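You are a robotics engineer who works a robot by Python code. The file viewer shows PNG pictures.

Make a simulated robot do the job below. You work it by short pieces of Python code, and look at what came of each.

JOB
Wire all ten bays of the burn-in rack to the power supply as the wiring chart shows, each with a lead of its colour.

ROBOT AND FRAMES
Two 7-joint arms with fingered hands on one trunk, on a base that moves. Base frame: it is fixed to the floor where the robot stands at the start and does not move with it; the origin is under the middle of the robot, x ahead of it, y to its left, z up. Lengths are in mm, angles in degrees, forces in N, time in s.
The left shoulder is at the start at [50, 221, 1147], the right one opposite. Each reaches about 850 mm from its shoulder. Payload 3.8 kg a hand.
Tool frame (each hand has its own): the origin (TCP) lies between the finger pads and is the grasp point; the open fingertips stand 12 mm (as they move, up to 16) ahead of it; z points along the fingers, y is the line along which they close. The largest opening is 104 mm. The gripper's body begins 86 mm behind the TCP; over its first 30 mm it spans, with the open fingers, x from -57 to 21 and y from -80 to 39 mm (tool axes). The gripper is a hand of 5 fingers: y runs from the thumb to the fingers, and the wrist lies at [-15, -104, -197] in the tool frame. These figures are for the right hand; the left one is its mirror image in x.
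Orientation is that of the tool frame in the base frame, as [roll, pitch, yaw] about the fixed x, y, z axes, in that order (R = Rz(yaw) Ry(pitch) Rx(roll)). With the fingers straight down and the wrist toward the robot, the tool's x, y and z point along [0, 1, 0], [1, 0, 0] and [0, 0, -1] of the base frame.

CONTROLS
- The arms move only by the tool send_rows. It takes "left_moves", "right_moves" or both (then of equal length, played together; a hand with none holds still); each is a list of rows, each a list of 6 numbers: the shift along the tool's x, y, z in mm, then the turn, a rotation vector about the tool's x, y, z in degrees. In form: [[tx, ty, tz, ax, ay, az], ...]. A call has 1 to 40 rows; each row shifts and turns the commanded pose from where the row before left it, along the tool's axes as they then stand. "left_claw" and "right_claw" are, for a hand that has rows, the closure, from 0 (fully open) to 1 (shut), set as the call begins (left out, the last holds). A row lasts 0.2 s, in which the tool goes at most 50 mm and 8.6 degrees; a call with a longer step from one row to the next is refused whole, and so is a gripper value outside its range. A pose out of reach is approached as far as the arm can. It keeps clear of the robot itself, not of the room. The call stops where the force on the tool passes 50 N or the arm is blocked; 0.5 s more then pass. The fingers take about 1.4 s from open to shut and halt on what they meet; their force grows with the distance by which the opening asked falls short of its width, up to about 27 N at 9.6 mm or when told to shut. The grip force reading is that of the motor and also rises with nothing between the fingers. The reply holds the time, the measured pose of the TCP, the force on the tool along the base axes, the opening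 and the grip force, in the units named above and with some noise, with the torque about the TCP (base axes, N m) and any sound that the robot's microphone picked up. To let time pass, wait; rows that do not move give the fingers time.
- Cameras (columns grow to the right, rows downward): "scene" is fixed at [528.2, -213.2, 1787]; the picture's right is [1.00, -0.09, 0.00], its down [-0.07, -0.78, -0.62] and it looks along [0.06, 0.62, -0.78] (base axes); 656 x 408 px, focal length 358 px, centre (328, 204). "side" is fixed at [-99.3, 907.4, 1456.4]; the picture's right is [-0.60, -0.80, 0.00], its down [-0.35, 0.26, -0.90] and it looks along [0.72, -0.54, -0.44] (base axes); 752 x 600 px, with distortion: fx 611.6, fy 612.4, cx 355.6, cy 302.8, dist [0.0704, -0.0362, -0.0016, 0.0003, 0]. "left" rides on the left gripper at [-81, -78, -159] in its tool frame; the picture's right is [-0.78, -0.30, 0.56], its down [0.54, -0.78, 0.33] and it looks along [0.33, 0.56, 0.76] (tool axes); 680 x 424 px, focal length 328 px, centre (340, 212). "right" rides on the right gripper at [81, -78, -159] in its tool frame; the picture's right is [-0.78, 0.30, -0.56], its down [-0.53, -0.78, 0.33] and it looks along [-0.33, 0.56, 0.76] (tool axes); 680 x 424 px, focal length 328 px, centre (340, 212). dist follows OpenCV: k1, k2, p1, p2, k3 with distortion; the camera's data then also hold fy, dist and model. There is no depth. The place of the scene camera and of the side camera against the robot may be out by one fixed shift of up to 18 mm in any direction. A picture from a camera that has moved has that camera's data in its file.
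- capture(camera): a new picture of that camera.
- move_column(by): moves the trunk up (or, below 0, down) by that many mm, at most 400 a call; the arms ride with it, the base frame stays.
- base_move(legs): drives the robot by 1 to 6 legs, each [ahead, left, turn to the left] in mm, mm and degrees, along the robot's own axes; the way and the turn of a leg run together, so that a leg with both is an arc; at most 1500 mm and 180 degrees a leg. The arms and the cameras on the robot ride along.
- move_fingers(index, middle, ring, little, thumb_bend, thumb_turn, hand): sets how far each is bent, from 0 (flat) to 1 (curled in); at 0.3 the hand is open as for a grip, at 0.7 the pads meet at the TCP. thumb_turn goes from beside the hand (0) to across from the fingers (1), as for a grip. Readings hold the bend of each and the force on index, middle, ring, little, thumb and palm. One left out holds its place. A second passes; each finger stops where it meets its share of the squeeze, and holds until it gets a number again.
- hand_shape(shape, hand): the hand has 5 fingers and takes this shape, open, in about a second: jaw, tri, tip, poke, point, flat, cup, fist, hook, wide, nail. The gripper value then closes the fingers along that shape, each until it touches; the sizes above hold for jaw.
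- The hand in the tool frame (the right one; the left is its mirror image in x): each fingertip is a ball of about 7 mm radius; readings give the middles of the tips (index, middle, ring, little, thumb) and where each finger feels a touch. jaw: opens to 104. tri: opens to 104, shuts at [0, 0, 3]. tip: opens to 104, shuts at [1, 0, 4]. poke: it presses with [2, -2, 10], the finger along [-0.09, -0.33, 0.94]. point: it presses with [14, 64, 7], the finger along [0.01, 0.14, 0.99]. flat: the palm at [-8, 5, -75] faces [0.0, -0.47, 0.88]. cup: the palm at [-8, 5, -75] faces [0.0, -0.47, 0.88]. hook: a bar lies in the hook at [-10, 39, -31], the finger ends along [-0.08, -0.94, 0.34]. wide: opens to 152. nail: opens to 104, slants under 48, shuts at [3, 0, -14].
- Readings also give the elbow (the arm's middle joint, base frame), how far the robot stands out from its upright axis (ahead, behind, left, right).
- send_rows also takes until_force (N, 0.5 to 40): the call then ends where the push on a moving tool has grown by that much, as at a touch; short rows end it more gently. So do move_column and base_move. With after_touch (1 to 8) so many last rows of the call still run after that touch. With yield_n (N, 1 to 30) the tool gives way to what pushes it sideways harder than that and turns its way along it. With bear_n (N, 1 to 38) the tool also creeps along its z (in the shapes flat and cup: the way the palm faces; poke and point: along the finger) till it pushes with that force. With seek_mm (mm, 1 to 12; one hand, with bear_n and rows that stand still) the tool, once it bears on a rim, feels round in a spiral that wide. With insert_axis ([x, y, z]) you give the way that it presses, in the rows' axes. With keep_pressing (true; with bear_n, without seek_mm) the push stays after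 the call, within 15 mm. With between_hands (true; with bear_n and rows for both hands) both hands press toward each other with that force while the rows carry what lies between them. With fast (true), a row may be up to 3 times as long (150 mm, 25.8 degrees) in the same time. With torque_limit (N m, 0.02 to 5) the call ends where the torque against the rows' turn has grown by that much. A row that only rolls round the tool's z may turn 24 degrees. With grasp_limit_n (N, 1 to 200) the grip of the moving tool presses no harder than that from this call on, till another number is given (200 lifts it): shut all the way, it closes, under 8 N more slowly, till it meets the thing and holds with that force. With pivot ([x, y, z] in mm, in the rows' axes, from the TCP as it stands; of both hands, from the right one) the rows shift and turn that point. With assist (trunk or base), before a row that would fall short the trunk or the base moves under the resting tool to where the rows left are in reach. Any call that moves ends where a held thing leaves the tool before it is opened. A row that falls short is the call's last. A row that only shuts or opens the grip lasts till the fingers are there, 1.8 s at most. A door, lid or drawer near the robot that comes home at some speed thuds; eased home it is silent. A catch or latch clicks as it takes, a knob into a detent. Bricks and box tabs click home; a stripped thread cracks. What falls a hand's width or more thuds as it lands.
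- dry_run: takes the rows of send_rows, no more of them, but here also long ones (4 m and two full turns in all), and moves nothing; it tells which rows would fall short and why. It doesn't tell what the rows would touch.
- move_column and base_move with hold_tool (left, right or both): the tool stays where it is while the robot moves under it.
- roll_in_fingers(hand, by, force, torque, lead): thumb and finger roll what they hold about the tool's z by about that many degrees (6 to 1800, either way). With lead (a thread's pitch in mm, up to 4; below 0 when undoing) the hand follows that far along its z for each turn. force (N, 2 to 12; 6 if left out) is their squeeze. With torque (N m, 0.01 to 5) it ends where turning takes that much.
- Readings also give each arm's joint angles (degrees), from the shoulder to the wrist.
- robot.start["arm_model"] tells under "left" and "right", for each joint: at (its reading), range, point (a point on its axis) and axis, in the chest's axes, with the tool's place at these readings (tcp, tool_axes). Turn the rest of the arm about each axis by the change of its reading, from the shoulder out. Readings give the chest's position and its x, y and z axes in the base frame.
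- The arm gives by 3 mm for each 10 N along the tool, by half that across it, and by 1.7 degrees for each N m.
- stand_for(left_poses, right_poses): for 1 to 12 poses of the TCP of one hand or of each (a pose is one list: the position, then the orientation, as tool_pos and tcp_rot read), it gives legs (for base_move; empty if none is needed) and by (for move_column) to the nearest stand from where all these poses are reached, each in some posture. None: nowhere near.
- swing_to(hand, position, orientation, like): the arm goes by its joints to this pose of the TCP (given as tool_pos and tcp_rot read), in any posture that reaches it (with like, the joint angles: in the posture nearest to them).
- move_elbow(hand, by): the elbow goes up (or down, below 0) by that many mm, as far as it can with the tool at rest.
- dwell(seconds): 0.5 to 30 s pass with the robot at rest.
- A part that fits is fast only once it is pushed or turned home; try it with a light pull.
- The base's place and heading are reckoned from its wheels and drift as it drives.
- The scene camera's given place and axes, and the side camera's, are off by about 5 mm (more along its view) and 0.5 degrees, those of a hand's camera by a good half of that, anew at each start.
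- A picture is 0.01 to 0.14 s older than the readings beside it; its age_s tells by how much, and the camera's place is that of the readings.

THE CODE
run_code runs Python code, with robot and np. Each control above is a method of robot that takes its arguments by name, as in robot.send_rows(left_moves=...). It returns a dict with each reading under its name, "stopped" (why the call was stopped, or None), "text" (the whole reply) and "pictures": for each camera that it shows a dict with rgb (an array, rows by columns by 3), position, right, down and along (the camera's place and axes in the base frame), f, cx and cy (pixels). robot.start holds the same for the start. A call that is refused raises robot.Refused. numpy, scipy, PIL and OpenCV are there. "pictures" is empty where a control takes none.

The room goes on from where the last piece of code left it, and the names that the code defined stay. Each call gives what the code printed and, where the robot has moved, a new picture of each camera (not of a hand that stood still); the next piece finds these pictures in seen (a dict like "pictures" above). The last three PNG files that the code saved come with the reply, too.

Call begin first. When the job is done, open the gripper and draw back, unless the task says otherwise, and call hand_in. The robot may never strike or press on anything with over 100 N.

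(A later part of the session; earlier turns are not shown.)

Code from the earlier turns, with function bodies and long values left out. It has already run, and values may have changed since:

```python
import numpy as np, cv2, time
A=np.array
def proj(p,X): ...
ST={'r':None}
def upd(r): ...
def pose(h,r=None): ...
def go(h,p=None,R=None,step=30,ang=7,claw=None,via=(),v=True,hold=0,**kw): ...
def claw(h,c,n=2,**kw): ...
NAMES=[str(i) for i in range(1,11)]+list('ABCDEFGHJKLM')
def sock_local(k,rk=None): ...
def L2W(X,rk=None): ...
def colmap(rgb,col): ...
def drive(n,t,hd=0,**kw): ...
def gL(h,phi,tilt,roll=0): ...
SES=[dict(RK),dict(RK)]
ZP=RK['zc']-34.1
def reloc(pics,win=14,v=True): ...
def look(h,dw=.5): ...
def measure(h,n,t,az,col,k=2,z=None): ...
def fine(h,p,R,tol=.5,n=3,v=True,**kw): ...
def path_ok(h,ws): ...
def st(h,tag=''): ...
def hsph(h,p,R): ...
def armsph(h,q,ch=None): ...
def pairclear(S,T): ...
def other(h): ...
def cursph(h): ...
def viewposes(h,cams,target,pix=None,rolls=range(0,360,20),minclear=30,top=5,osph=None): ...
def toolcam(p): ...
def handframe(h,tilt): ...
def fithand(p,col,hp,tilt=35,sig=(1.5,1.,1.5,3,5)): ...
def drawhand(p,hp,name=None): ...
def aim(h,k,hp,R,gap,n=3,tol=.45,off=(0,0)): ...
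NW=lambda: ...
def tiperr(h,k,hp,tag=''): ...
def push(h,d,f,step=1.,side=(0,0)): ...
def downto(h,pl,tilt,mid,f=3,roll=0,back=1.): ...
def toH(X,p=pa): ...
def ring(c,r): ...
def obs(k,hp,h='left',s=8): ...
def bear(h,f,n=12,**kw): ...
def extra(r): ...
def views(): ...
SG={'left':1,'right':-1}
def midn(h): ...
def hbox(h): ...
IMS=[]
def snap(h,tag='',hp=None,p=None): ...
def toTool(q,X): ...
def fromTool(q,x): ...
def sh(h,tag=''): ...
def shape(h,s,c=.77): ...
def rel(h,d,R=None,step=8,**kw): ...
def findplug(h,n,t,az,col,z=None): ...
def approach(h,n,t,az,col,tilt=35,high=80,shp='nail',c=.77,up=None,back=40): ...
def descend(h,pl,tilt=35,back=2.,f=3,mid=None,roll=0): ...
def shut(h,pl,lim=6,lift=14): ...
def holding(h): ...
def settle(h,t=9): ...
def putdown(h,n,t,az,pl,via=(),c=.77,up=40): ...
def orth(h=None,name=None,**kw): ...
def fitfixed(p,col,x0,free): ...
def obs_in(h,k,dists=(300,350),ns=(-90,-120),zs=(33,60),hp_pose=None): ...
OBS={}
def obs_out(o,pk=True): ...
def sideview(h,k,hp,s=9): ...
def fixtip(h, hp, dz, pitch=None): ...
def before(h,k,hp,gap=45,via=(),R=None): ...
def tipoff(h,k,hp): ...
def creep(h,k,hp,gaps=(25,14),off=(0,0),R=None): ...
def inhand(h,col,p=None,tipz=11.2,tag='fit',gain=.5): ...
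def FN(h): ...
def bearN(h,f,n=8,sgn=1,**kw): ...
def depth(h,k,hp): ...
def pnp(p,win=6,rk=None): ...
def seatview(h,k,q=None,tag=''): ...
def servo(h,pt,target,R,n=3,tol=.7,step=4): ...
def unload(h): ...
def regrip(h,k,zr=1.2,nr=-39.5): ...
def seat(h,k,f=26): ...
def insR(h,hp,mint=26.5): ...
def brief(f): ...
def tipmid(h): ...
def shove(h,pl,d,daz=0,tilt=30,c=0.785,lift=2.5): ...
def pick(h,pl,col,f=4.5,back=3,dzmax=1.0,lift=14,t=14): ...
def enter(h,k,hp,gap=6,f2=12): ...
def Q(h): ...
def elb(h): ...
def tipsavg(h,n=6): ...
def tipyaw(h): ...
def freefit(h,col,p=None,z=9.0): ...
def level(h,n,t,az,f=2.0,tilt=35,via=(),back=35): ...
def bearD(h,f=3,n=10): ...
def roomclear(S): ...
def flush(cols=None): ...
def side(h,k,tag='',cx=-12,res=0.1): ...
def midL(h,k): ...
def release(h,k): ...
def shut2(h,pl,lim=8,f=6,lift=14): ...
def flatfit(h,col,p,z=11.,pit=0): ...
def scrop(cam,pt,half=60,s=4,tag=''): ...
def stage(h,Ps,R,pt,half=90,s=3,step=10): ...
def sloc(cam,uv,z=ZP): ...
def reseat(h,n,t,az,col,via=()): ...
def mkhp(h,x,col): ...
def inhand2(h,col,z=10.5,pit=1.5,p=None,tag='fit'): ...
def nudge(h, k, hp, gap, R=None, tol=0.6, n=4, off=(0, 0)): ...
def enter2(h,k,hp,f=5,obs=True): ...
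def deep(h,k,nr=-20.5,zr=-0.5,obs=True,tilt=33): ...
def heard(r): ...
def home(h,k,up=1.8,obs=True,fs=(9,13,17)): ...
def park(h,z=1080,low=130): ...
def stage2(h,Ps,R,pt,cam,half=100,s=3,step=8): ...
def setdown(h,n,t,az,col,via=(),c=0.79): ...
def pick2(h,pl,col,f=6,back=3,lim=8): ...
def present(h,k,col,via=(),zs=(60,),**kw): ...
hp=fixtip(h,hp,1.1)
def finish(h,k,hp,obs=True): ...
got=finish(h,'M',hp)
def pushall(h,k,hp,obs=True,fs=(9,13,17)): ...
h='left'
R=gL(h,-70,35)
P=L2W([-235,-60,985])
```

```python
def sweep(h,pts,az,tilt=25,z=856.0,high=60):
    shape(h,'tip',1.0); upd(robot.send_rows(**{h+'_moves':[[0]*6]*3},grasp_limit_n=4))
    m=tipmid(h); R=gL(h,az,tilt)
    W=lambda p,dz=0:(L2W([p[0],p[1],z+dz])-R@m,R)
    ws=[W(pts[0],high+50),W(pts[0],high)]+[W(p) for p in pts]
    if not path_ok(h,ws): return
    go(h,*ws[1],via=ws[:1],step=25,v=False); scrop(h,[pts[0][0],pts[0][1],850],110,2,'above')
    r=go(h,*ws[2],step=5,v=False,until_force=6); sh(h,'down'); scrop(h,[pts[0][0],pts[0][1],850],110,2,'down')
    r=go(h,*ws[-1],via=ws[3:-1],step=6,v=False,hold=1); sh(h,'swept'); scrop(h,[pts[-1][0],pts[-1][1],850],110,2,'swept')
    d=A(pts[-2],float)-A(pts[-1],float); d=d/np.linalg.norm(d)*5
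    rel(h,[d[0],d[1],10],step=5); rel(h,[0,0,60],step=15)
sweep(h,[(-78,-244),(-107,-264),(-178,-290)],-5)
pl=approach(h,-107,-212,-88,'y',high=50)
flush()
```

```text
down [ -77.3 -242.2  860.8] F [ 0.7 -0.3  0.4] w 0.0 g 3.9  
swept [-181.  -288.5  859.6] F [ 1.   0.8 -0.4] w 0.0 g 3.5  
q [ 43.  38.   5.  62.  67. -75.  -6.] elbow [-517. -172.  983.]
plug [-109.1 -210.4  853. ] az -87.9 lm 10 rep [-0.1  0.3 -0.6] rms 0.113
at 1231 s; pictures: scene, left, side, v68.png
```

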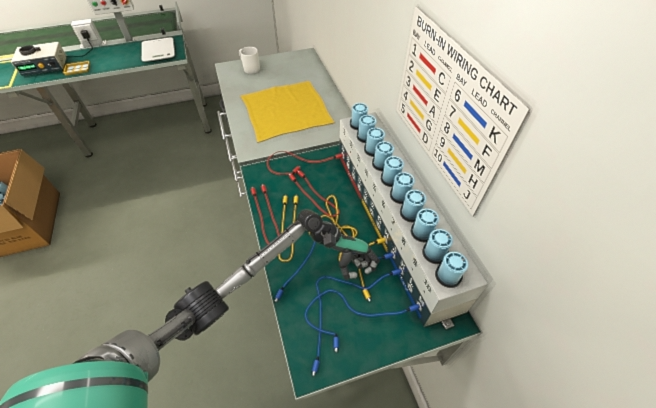

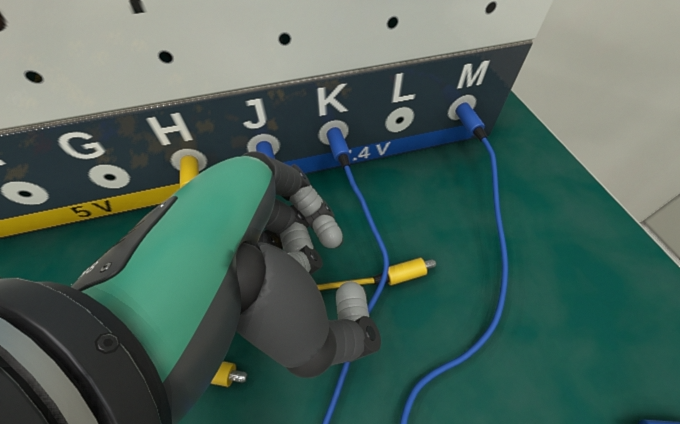

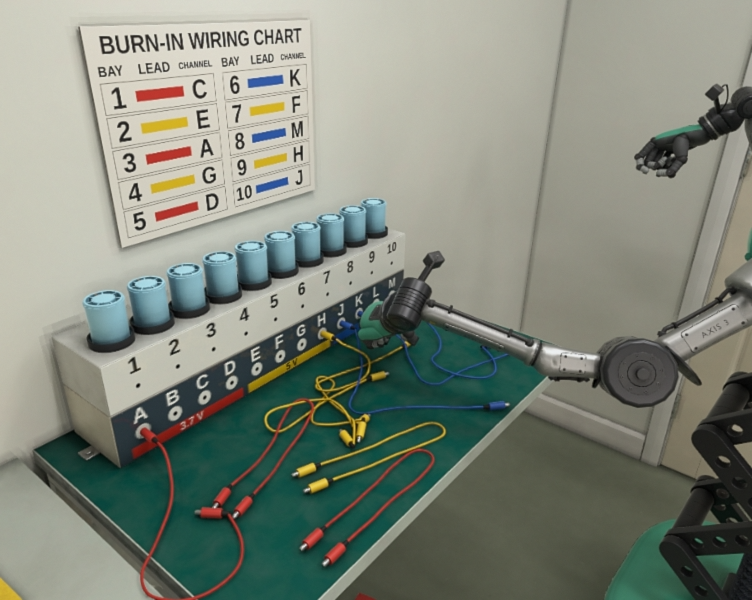

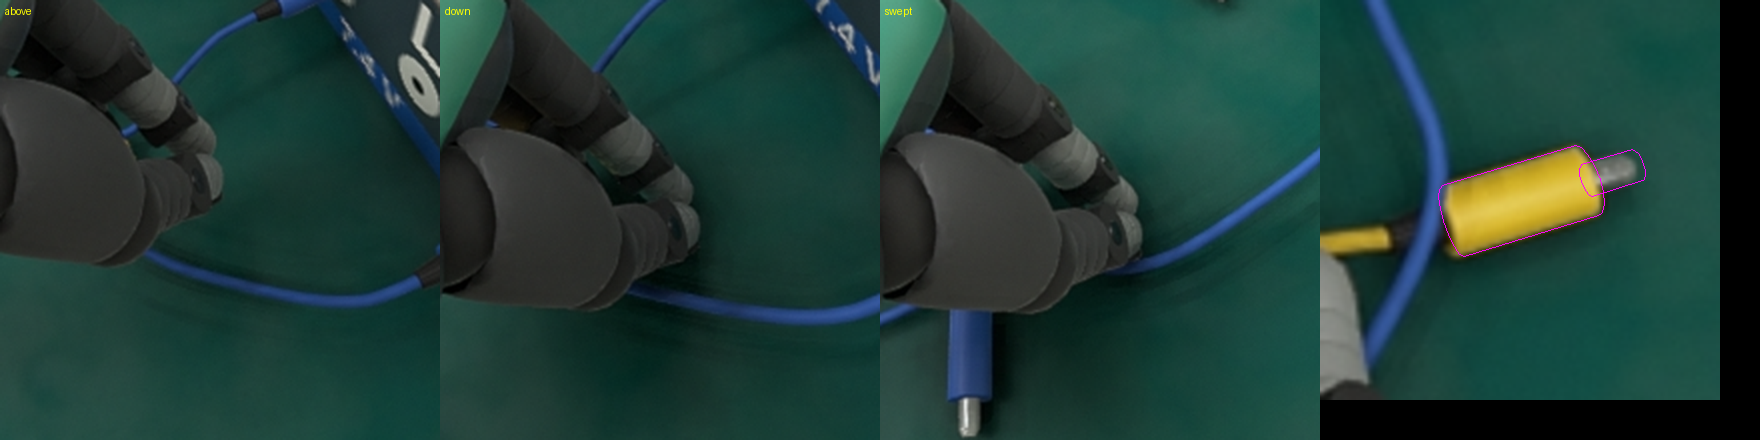

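```python
hp=pick2(h,pl,'y',back=1.5)
if hp:
    x0=flatfit(h,'y',pl['flat'])
    R=gL(h,-85,35)
    ok=stage2(h,([-112,-255,875],[-115,-305,895]),R,[-110,-80,860],'scene',55,4,step=7)
    flatfit(h,'y',snap(h,'pulled'))
flush()
```

```text
down [-106.5 -214.5  840.4] F [2.  0.  5.9] w 25.0 g 0.1 R0.6:[33.0, 12.9, -34.2] L1.9:[42.0, 7.5, -43.2] 
plug from pinch (along,left,up) [ 1.7 -0.8 -2.4] lm 6 dz -1.2
shut [-105.6 -215.7  839.5] F [ 0.9 -0.6  5.7] w 5.7 g 7.9 I9.9:[-3.0, 5.4, -13.3] R0.6:[34.1, 17.0, -30.5] L1.1:[47.8, 11.0, -39.5] T10.3:[-1.6, -9.4, -14.0] 
lift [-107.8 -216.7  849.9] F [-0.3  0.1 -0.4] w 5.0 g 3.5 I5.1:[-4.1, 4.6, -12.8] T5.0:[-3.8, -7.9, -13.9] 
inhand [-6.  -1.2  9.   1.3  3. ] tip [15.4 -0.7 10.1] 0.187
   flat [-6.4 -1.7 11.   2.7  0. ] 0.156
 [-110.4 -252.8  872.9] F [-1.1  1.1  0. ] w 4.8 g 4.1 I5.0:[-3.4, 3.7, -12.9] T5.1:[-3.3, -7.9, -14.5] 
 [-114.8 -306.4  897. ] F [ 0.9  0.2 -0.3] w 4.8 g 3.4 I5.1:[-3.1, 3.8, -12.6] T5.0:[-2.8, -7.7, -13.9] 
   flat [-6.4 -2.1 11.   1.7  0. ] 0.142
at 1248 s; pictures: scene, left, side, v69.png
```

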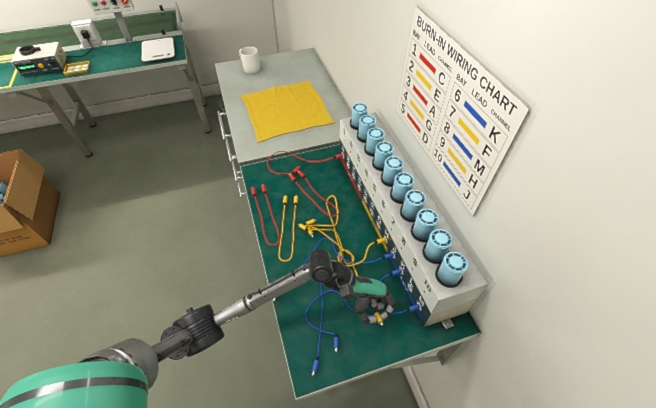

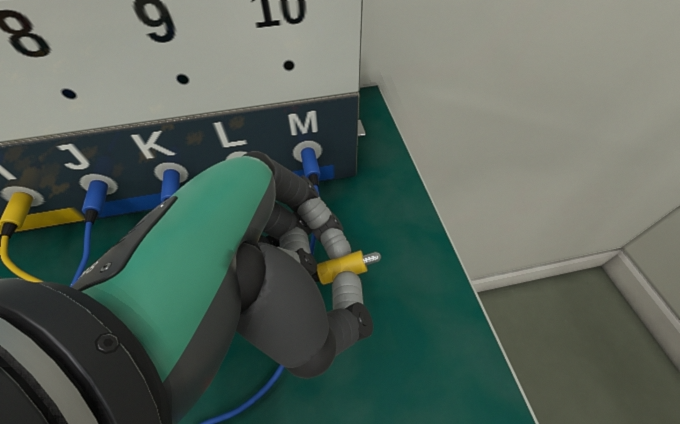

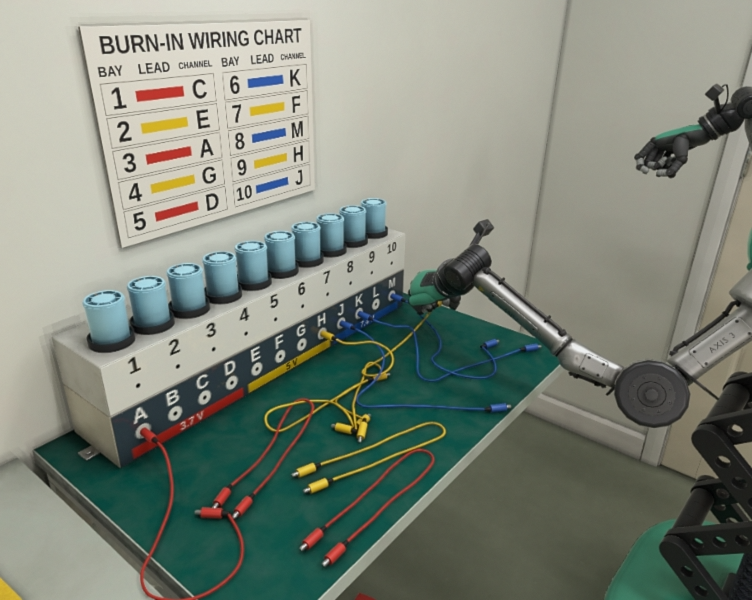

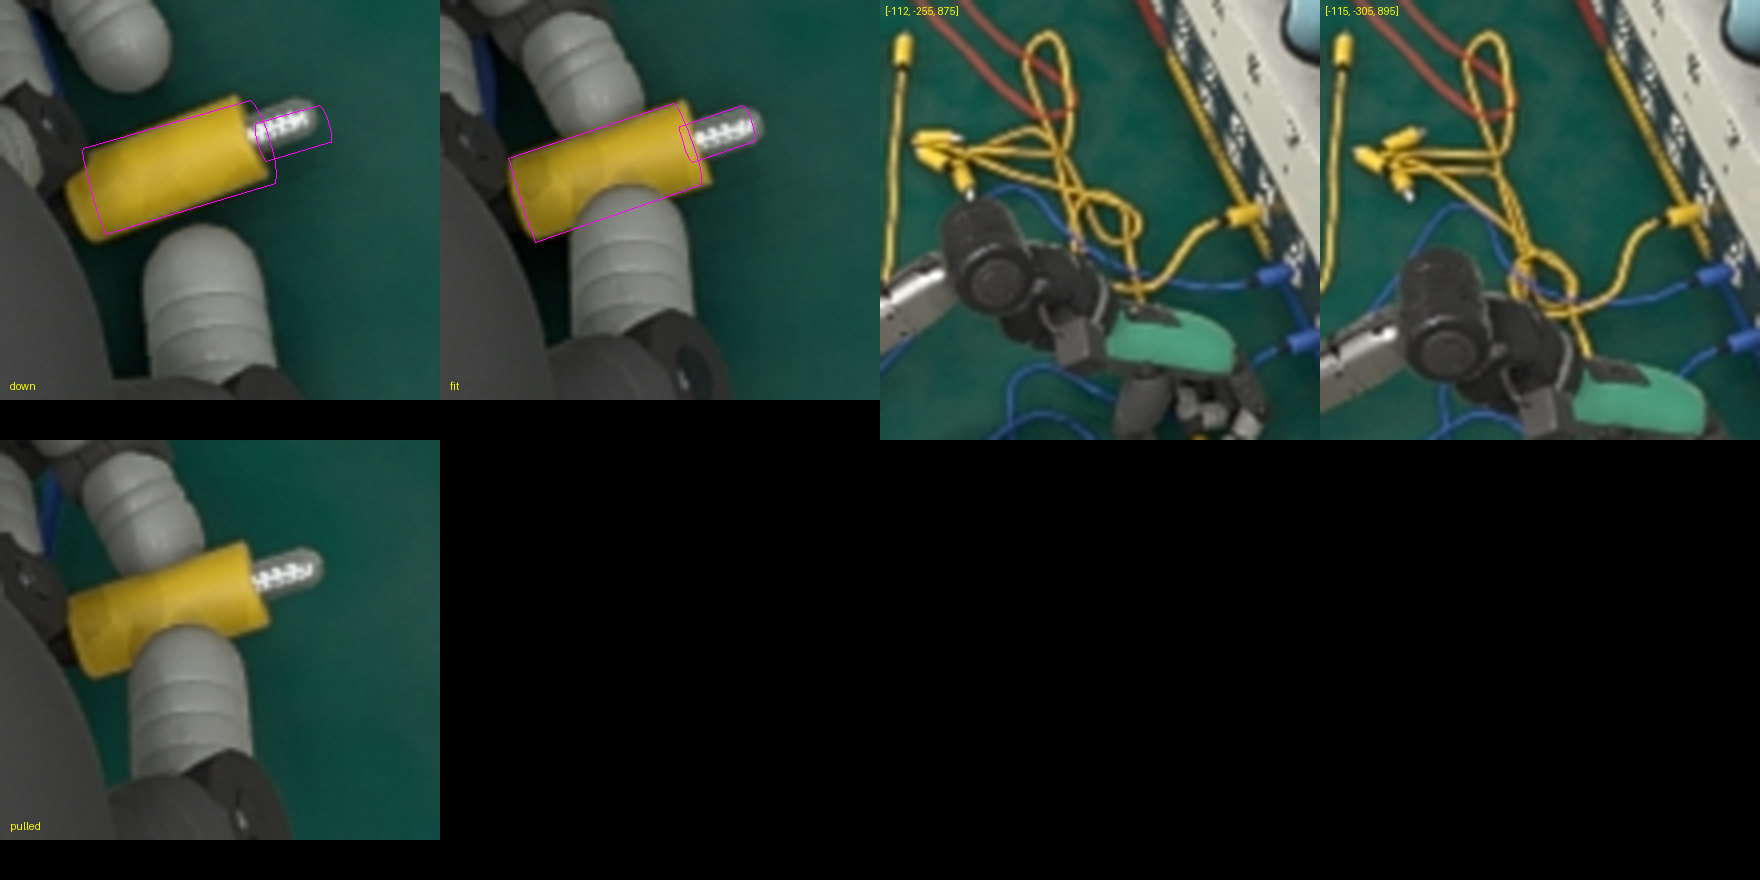

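```python
print(list(SES) if isinstance(SES,dict) else '', sock_local(9) if True else '')
MINT=[26.5]
def insR(h,hp,mint=None):
    yaw,pit=hp['x'][3:]
    return gL(h,-yaw,max(mint or MINT[0],35-pit-1.5))
def guess(h,col,z=10.0,tag='fit',y0=-2.7):
    p=look(h); s=SG[h]
    x,rms=fitfixed(p,col,A([-2.,-2.*s,z,-3.*s,0.]),[0,1,3])
    pit=float(np.clip(2.5+0.85*(x[3]*s-y0)/0.47,-3,30))
    print('   flat yaw',x[3].round(1),'-> pitch',round(pit,1),'w',ST['r'][h+'_width'])
    return inhand2(h,col,z,pit,p,tag)
def present(h,k,col,via=(),zs=(60,),z=10.0,**kw):
    MINT[0]=20 if sock_local(k)[2]>900 else 26.5
    hp=guess(h,col,z); IMS.pop()
    if not before(h,k,hp,via=via): print('before failed'); return None
    hp=guess(h,col,z); IMS.pop()
    p,R=pose(h)
    if not path_ok(h,[(p+NW()*62,insR(h,hp))]): return None
    creep(h,k,hp,gaps=(25,),R=insR(h,hp))
    print(' at',nudge(h,k,hp,8).round(1),Q(h),'clear',roomclear(cursph(h)).min().round())
    if obs_in(h,k,zs=zs,**kw): sideview(h,k,hp)
    return hp
```

```text
Traceback (most recent call last):
  File "code157", line 2, in <module>
    print(list(SES) if isinstance(SES,dict) else '', sock_local(9) if True else '')
                                                     ~~~~~~~~~~^^^
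ValueError: 9 is not in list
at 1248 s; pictures: none, as the robot has not moved
```

```python
print(NAMES, sock_local('9'))
MINT=[26.5]
def insR(h,hp,mint=None):
    yaw,pit=hp['x'][3:]
    return gL(h,-yaw,max(mint or MINT[0],35-pit-1.5))
def guess(h,col,z=10.0,tag='fit',y0=-2.7):
    p=look(h); s=SG[h]
    x,rms=fitfixed(p,col,A([-2.,-2.*s,z,-3.*s,0.]),[0,1,3])
    pit=float(np.clip(2.5+0.85*(x[3]*s-y0)/0.47,-3,30))
    print('   flat yaw',x[3].round(1),'-> pitch',round(pit,1),'w',ST['r'][h+'_width'])
    return inhand2(h,col,z,pit,p,tag)
def present(h,k,col,via=(),zs=(60,),z=10.0,**kw):
    MINT[0]=20 if sock_local(k)[2]>900 else 26.5
    hp=guess(h,col,z); IMS.pop()
    if not before(h,k,hp,via=via): print('before failed'); return None
    hp=guess(h,col,z); IMS.pop()
    p,R=pose(h)
    if not path_ok(h,[(p+NW()*62,insR(h,hp))]): return None
    creep(h,k,hp,gaps=(25,),R=insR(h,hp))
    print(' at',nudge(h,k,hp,8).round(1),Q(h),'clear',roomclear(cursph(h)).min().round())
    if obs_in(h,k,zs=zs,**kw): sideview(h,k,hp)
    return hp
via=[(L2W([-115,-285,935]),gL(h,-55,32)),(L2W([-100,-245,958]),gL(h,-20,28))]
hp=present(h,'9','y',via=via,zs=(33,))
flush()
```

```text
['1', '2', '3', '4', '5', '6', '7', '8', '9', '10', 'A', 'B', 'C', 'D', 'E', 'F', 'G', 'H', 'J', 'K', 'L', 'M'] [   0.   -227.06  962.68]
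   flat yaw 1.6 -> pitch 10.4 w 4.8
inhand [-5.7 -1.6 10.  -4.  10.4] tip [15.4 -3.1 13.9] 0.173
before [ -63.2 -225.3  951.6] F [ 0.2  0.4 -0.1] w 4.8 g 3.3 I4.9:[-2.3, 3.9, -13.4] T4.8:[-2.0, -7.9, -13.3] 
q [  59.   16.  -16.   73.  -18. -105.   97.] elbow [-439. -282.  989.]
   flat yaw 3.6 -> pitch 13.9 w 4.8
inhand [-5.5 -1.7 10.  -3.7 13.9] tip [15.3 -3.  15.2] 0.137
  gap 25 tip [-22.9   0.8  -1.1] lm 0
 at [-8.1 -0.3 -0.4] [ 69.  12. -17.  55. -19. -99.  98.] clear 10.0
view [ -90. -577.  996.] [ 83.   9. -78.  59. -54.  57. -26.] m 32 cl 91
own lm 0 obs lm 8 tip [-8.3 -1.5  0.2] axis [ 1.    0.01 -0.02]
at 1268 s; pictures: scene, right, left, side, v70.png
```

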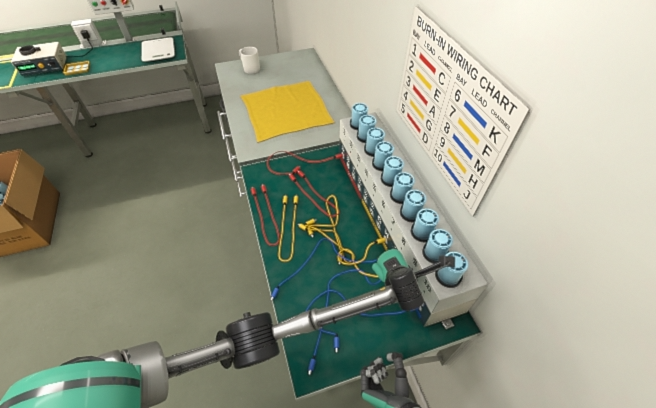

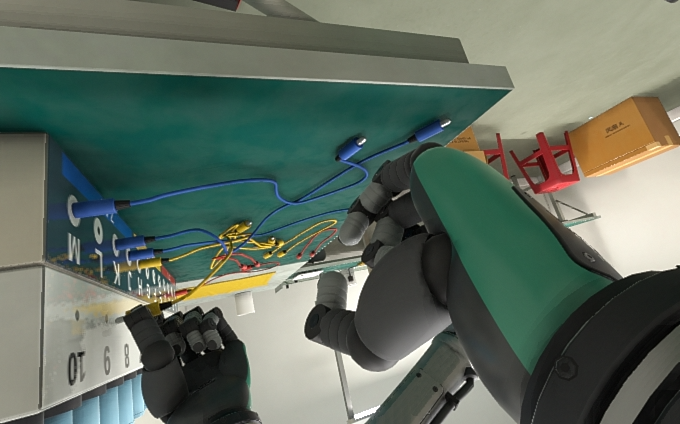

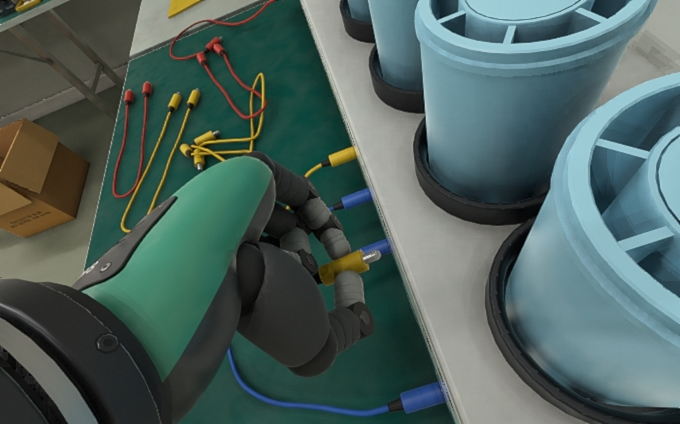

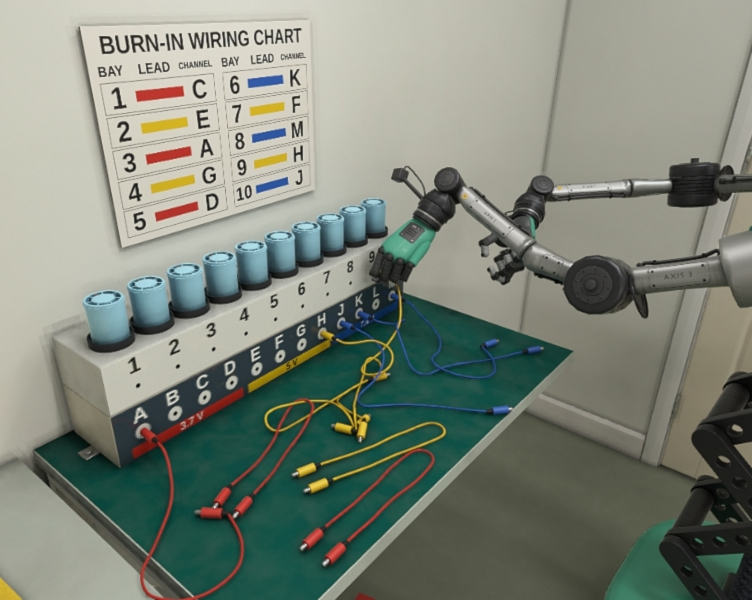

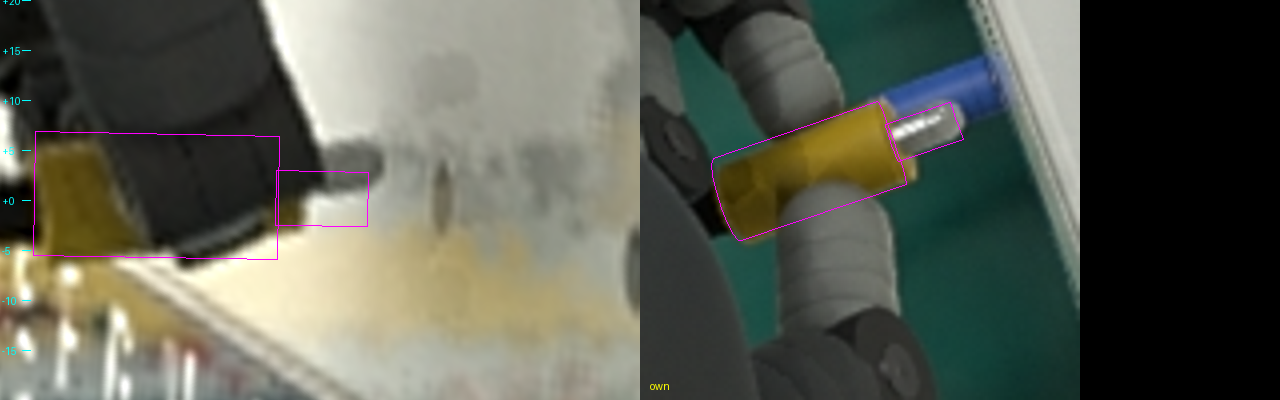

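```python
rel(h,[-45,0,0],step=10)
pl=setdown(h,-118,-255,-65,'y',via=[(L2W([-100,-245,945]),gL(h,-25,28)),(L2W([-118,-265,895]),gL(h,-60,35))])
print(pl['L'],pl['azL'])
rel(h,[0,0,25],step=6)
pl=approach(h,pl['L'][0],pl['L'][1],pl['azL'],'y',high=0)
scrop('side',[-330,-150,853],40,5,'B1b')
flush()
```

```text
set [-116.5 -256.5  841.2] F [ 1.5 -1.2  2.7] w 4.6 g 8.0 I9.2:[-2.6, 3.9, -12.6] T8.4:[-3.1, -7.7, -13.2] 
open [-117.7 -256.5  840.4] F [ 0.3 -0.7  2. ] w 21.5 g 0.1 L1.1:[48.7, 15.5, -39.0] 
lies [-4.3  1.5 12.6  0.8  0. ] 0.101
[-118.16 -252.18  853.02] -64.11965008497538
q [ 21.  36.   8.  96.  47. -65.  36.] elbow [-596. -176.  925.]
plug [-119.5 -252.7  853. ] az -67.3 lm 11 rep [ 0.   0.6 -1.1] rms 0.059
at 1286 s; pictures: scene, left, side, v71.png
```

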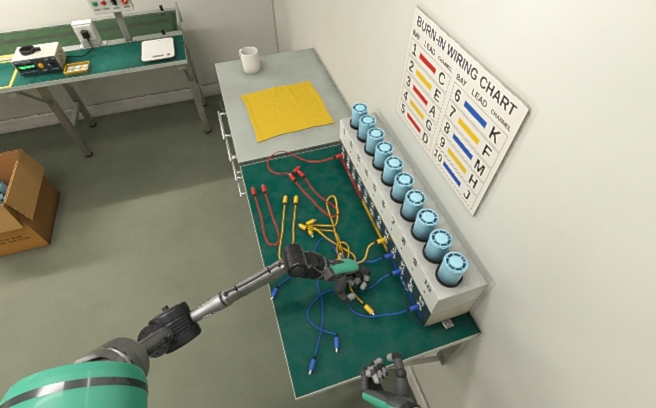

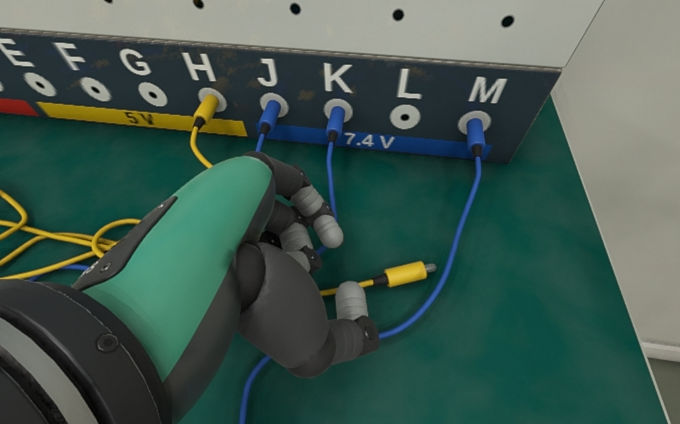

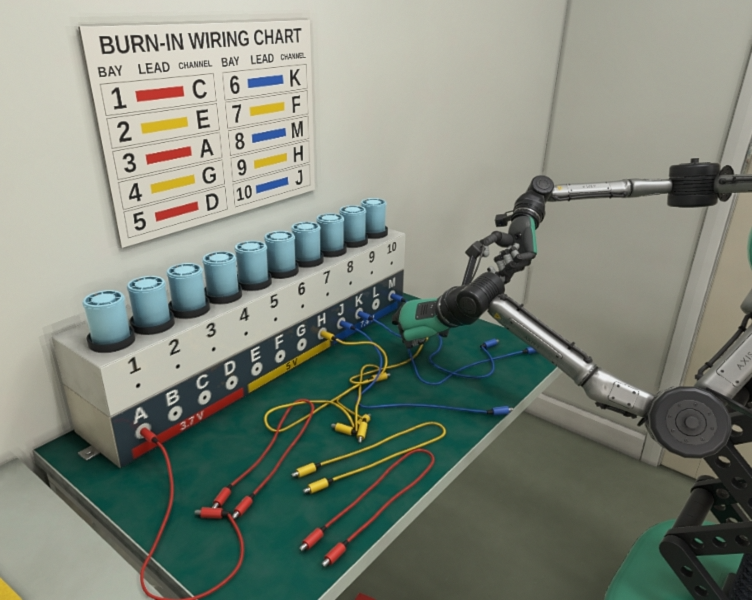

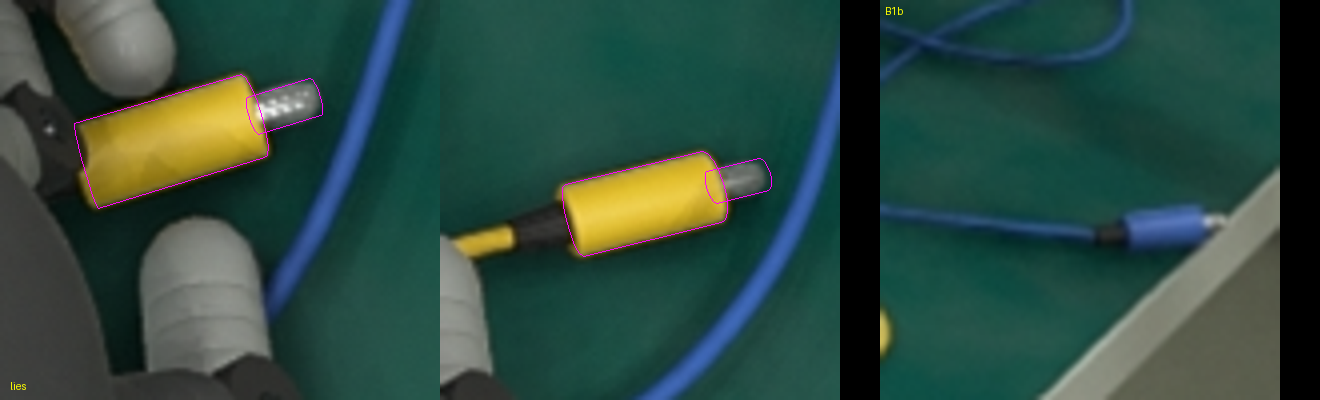

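```python
rel(h,[0,0,50],step=15)
pb=approach(h,-345,-152,-128,'b',high=50,shp='tip',c=0.785,back=52)
flush()
```

```text
q [  21.   60.    9.   67.  103. -101.  -40.] elbow [-610.  -95. 1014.]
plug [-334.6 -171.1  853. ] az -156.0 lm 0 rep [0. 0. 0.] rms 0.736
at 1293 s; pictures: scene, left, side, v72.png
```

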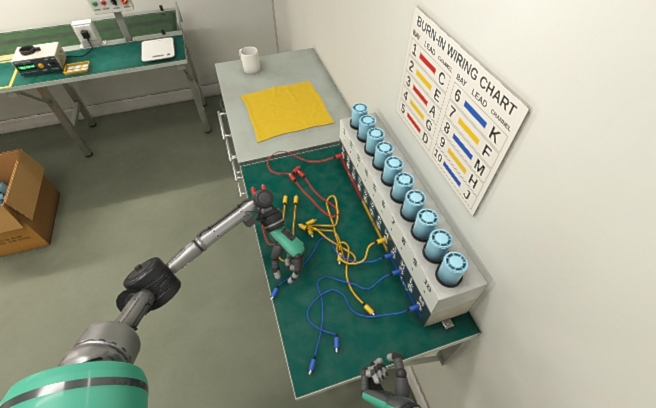

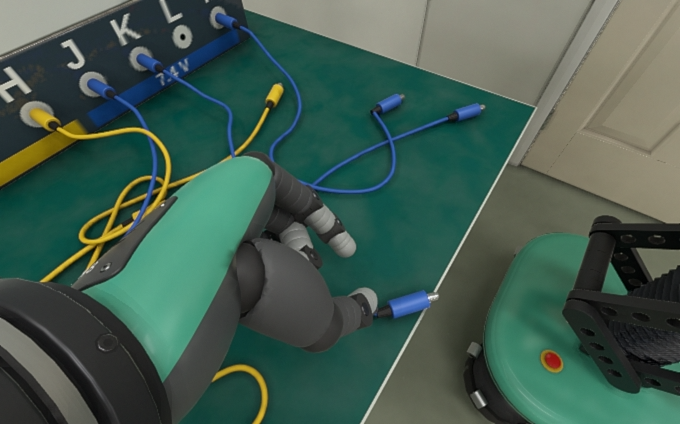

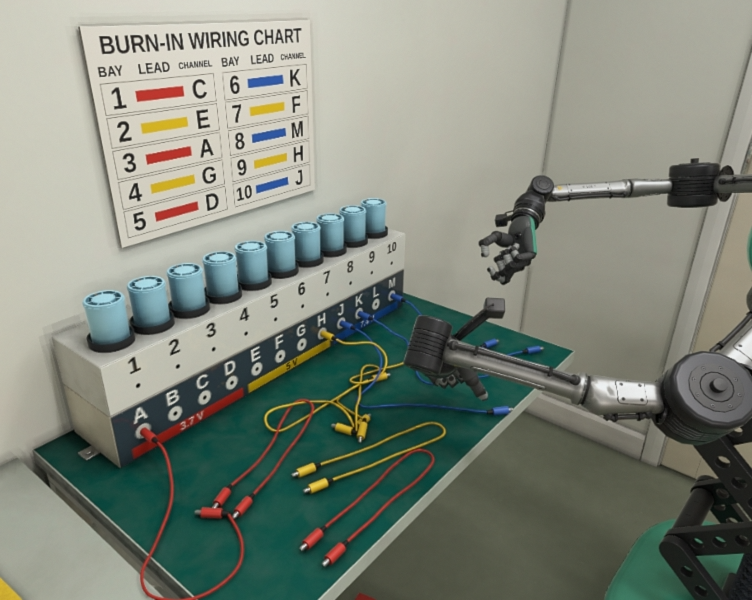

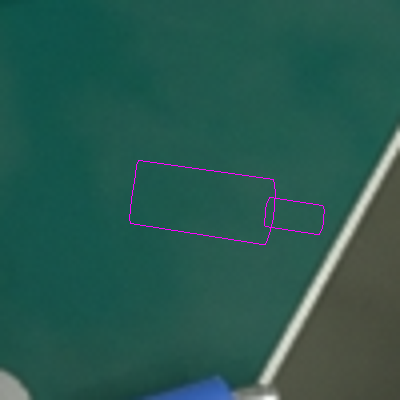

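```python
brief(colmap)
_findplug=findplug
def blob(q,n,t,az,col,rad=32):
    res=0.5; box=(n-60,n+60,t-60,t+60)
    N,T=np.meshgrid(np.arange(box[0],box[1],res),np.arange(box[2],box[3],res),indexing='ij')
    X=L2W(np.stack([N.ravel(),T.ravel(),np.full(N.size,ZP)],1)); uv=proj(q,X).reshape(N.shape+(2,)).astype(np.float32)
    cm=colmap(q['rgb'],col).astype(np.float32)
    m=cv2.remap(cm,uv[...,0],uv[...,1],cv2.INTER_LINEAR); m=(m>0.45*max(0.5,np.percentile(m,99))).astype(np.uint8)
    m=cv2.morphologyEx(m,cv2.MORPH_OPEN,cv2.getStructuringElement(cv2.MORPH_ELLIPSE,(17,17)))
    k,lab=cv2.connectedComponents(m); best=None
    for i in range(1,k):
        P=np.stack([N[lab==i],T[lab==i]],1); c=P.mean(0); d=np.hypot(c[0]-n,c[1]-t)
        if len(P)*res*res<150 or d>rad: continue
        w,v=np.linalg.eigh(np.cov(P.T)); a=np.degrees(np.arctan2(v[1,1],v[0,1]))
        a=az+((a-az+90)%180-90)
        if best is None or d<best[0]: best=(d,c[0],c[1],a,len(P)*res*res)
    return best
def findplug(h,n,t,az,col,z=None):
    q=pnp(look(h,0.5)); b=blob(q,n,t,az,col)
    if b and b[4]<480: n,t,az=b[1:4]
    f=_findplug(h,n,t,az,col,z)
    if f and f['rms']>0.2: print('BAD FIT'); return None
    return f
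pb=findplug(h,-345,-152,-128,'b')
if pb:
    rel(h,[-15,-15,6])
    nx=shove(h,pb,(52,22),daz=12)
    scrop('side',[-310,-140,853],50,4,'B1b')
flush()
```

```text
## colmap (rgb, col)
rgb .astype np .float32 (1) ->f, f; (Ellipsis, 0) [] f (Ellipsis, 1) [] f (Ellipsis, 2) [] ->B, G; ->R; col 'y' bool(==) ?FALSE np .minimum R, G 1.2 * (2) B - 15 + 120.0 / return_val col 'r' bool(==) ?FALSE R np .maximum G, B (2) - 30 + 130.0 / G 0.6 R * 25 + < R 70 < | * return_val B, G - 6 + 56.0 / return_val
plug [-349.2 -127.7  853. ] az -128.4 lm 0 rep [0. 0. 0.] rms 0.059
tip w 24.9 [-0.05 -0.7   3.2 ]
down [-347.7 -125.9  857.3] F [ 0.  -0.3  1.9] w 22.3 g 0.1 I2.8:[4.8, 18.6, 10.3] 
plug from pinch (along,left,up) [ 0.7  0.8 -1.5] lm 0 dz -1.0
shut [-347.3 -125.2  855.5] F [0.9 0.9 1.7] w 7.5 g 4.5 I5.3:[1.6, 4.0, 7.5] T3.9:[2.0, -11.2, 4.8] 
moved [-296.3 -104.4  858.2] F [-1.3  0.4 -0.3] w 6.7 g 3.3 I2.4:[0.6, 2.4, 6.2] T2.3:[1.6, -8.7, 4.7]
at 1313 s; pictures: scene, left, side, v73.png
```

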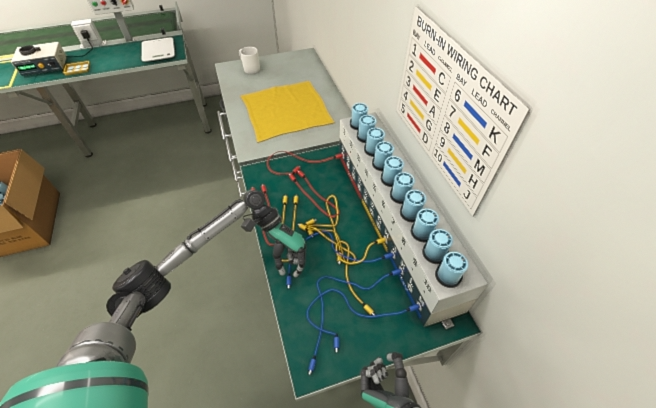

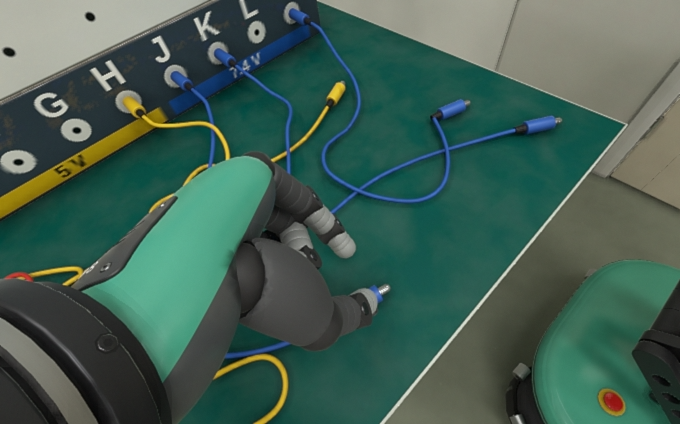

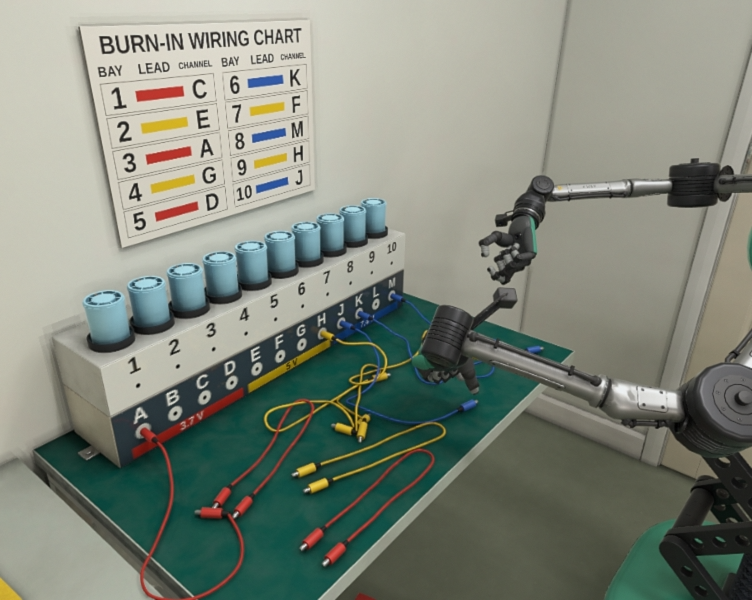

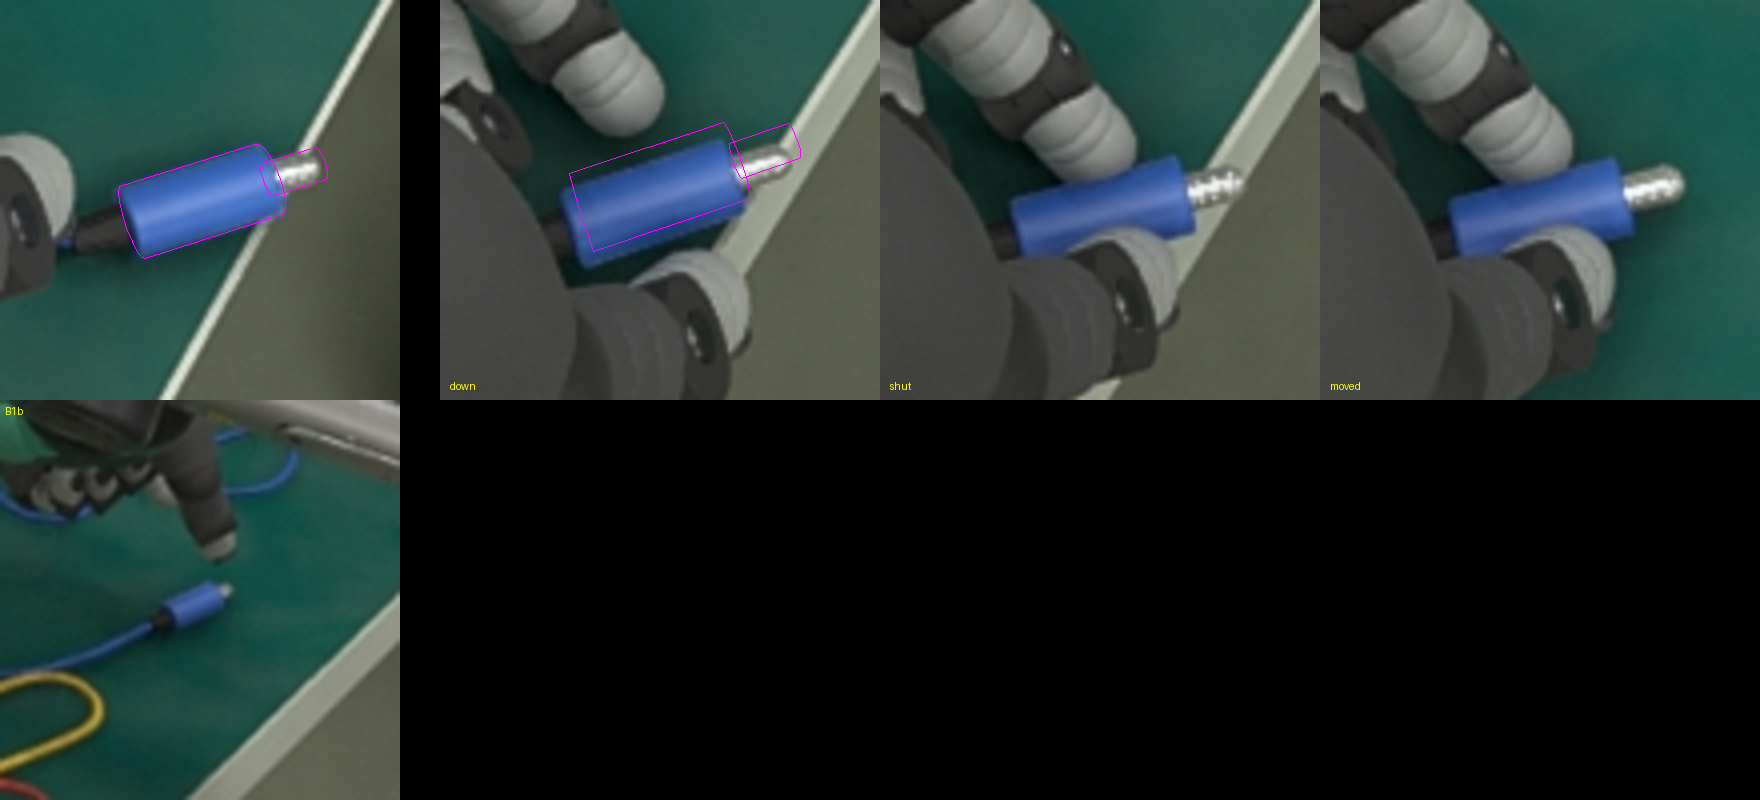

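```python
def present(h,k,col,via=(),zs=(60,),z=10.0,**kw):
    MINT[0]=20 if sock_local(k)[2]>900 else 26.5
    hp=guess(h,col,z); IMS.pop()
    if not before(h,k,hp,via=via): print('before failed'); return None
    hp=guess(h,col,z); IMS.pop()
    p,R=pose(h)
    if not path_ok(h,[(p+NW()*62,insR(h,hp))]): return None
    creep(h,k,hp,gaps=(32,22),R=insR(h,hp))
    print(' at',nudge(h,k,hp,8).round(1),Q(h),'clear',roomclear(cursph(h)).min().round())
    if other(h) in OBS or obs_in(h,k,zs=zs,**kw): sideview(h,k,hp)
    return hp
rel(h,[0,0,40],step=15)
pl=approach(h,-119.5,-252.7,-67,'y',high=50)
hp=pl and pick2(h,pl,'y',back=5)
via=[(L2W([-118,-262,900]),gL(h,-60,35)),(L2W([-112,-255,940]),gL(h,-35,33)),(L2W([-100,-240,958]),gL(h,-12,31))]
if hp: hp=present(h,'9','y',via=via)
flush()
```

```text
q [ 20.  51.  -3.  95.  59. -55.  41.] elbow [-605. -122.  976.]
plug [-119.9 -252.9  853. ] az -66.9 lm 10 rep [-0.5  0.5 -0.5] rms 0.062
down [-117.  -252.9  839.8] F [ 0.1 -1.   8.1] w 25.0 g 0.2 R4.4:[34.3, 24.3, -29.6] L1.6:[41.8, 7.4, -42.8] 
plug from pinch (along,left,up) [ 5.3 -1.2 -2.2] lm 7 dz -1.8
shut [-116.9 -250.9  840.3] F [-0.1  0.7  6.4] w 5.0 g 7.6 I10.2:[-2.8, 3.7, -12.1] R0.5:[34.4, 17.8, -29.8] L0.6:[47.8, 9.9, -39.5] T11.7:[-3.5, -9.0, -12.3] 
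lift [-118.2 -254.   850.4] F [-0.1  0.  -0.5] w 3.7 g 3.7 I5.4:[-2.1, 4.0, -11.8] T5.3:[-2.7, -7.8, -12.1] 
inhand [-0.6 -2.8  9.  -4.8  3. ] tip [20.8 -4.6 10.1] 0.2
   flat yaw -2.3 -> pitch 3.2 w 3.7
inhand [-0.8 -3.2 10.  -4.9  3.2] tip [20.6 -5.1 11.2] 0.185
before [ -66.  -223.9  952.3] F [0.7 0.2 0.1] w 3.6 g 4.3 I4.5:[-3.2, 2.4, -11.1] T4.5:[-2.9, -7.7, -12.1] 
q [  56.   24.  -24.   82.   -9. -104.  109.] elbow [-459. -246.  984.]
   flat yaw 0.4 -> pitch 8.2 w 3.6
inhand [-0.4 -3.7 10.  -3.8  8.2] tip [20.8 -5.1 13.1] 0.153
  gap 32 tip [-30.9  -0.1  -2.7] lm 13
  gap 22 tip [-22.4  -1.   -0.5] lm 8
 at [-7.9 -0.7 -0.7] [  65.   19.  -25.   64.   -9. -100.  104.] clear 15.0
own lm 0 obs lm 9 tip [-9.3 -1.   0.8] axis [ 1.    0.   -0.02]
at 1346 s; pictures: scene, left, side, v74.png
```

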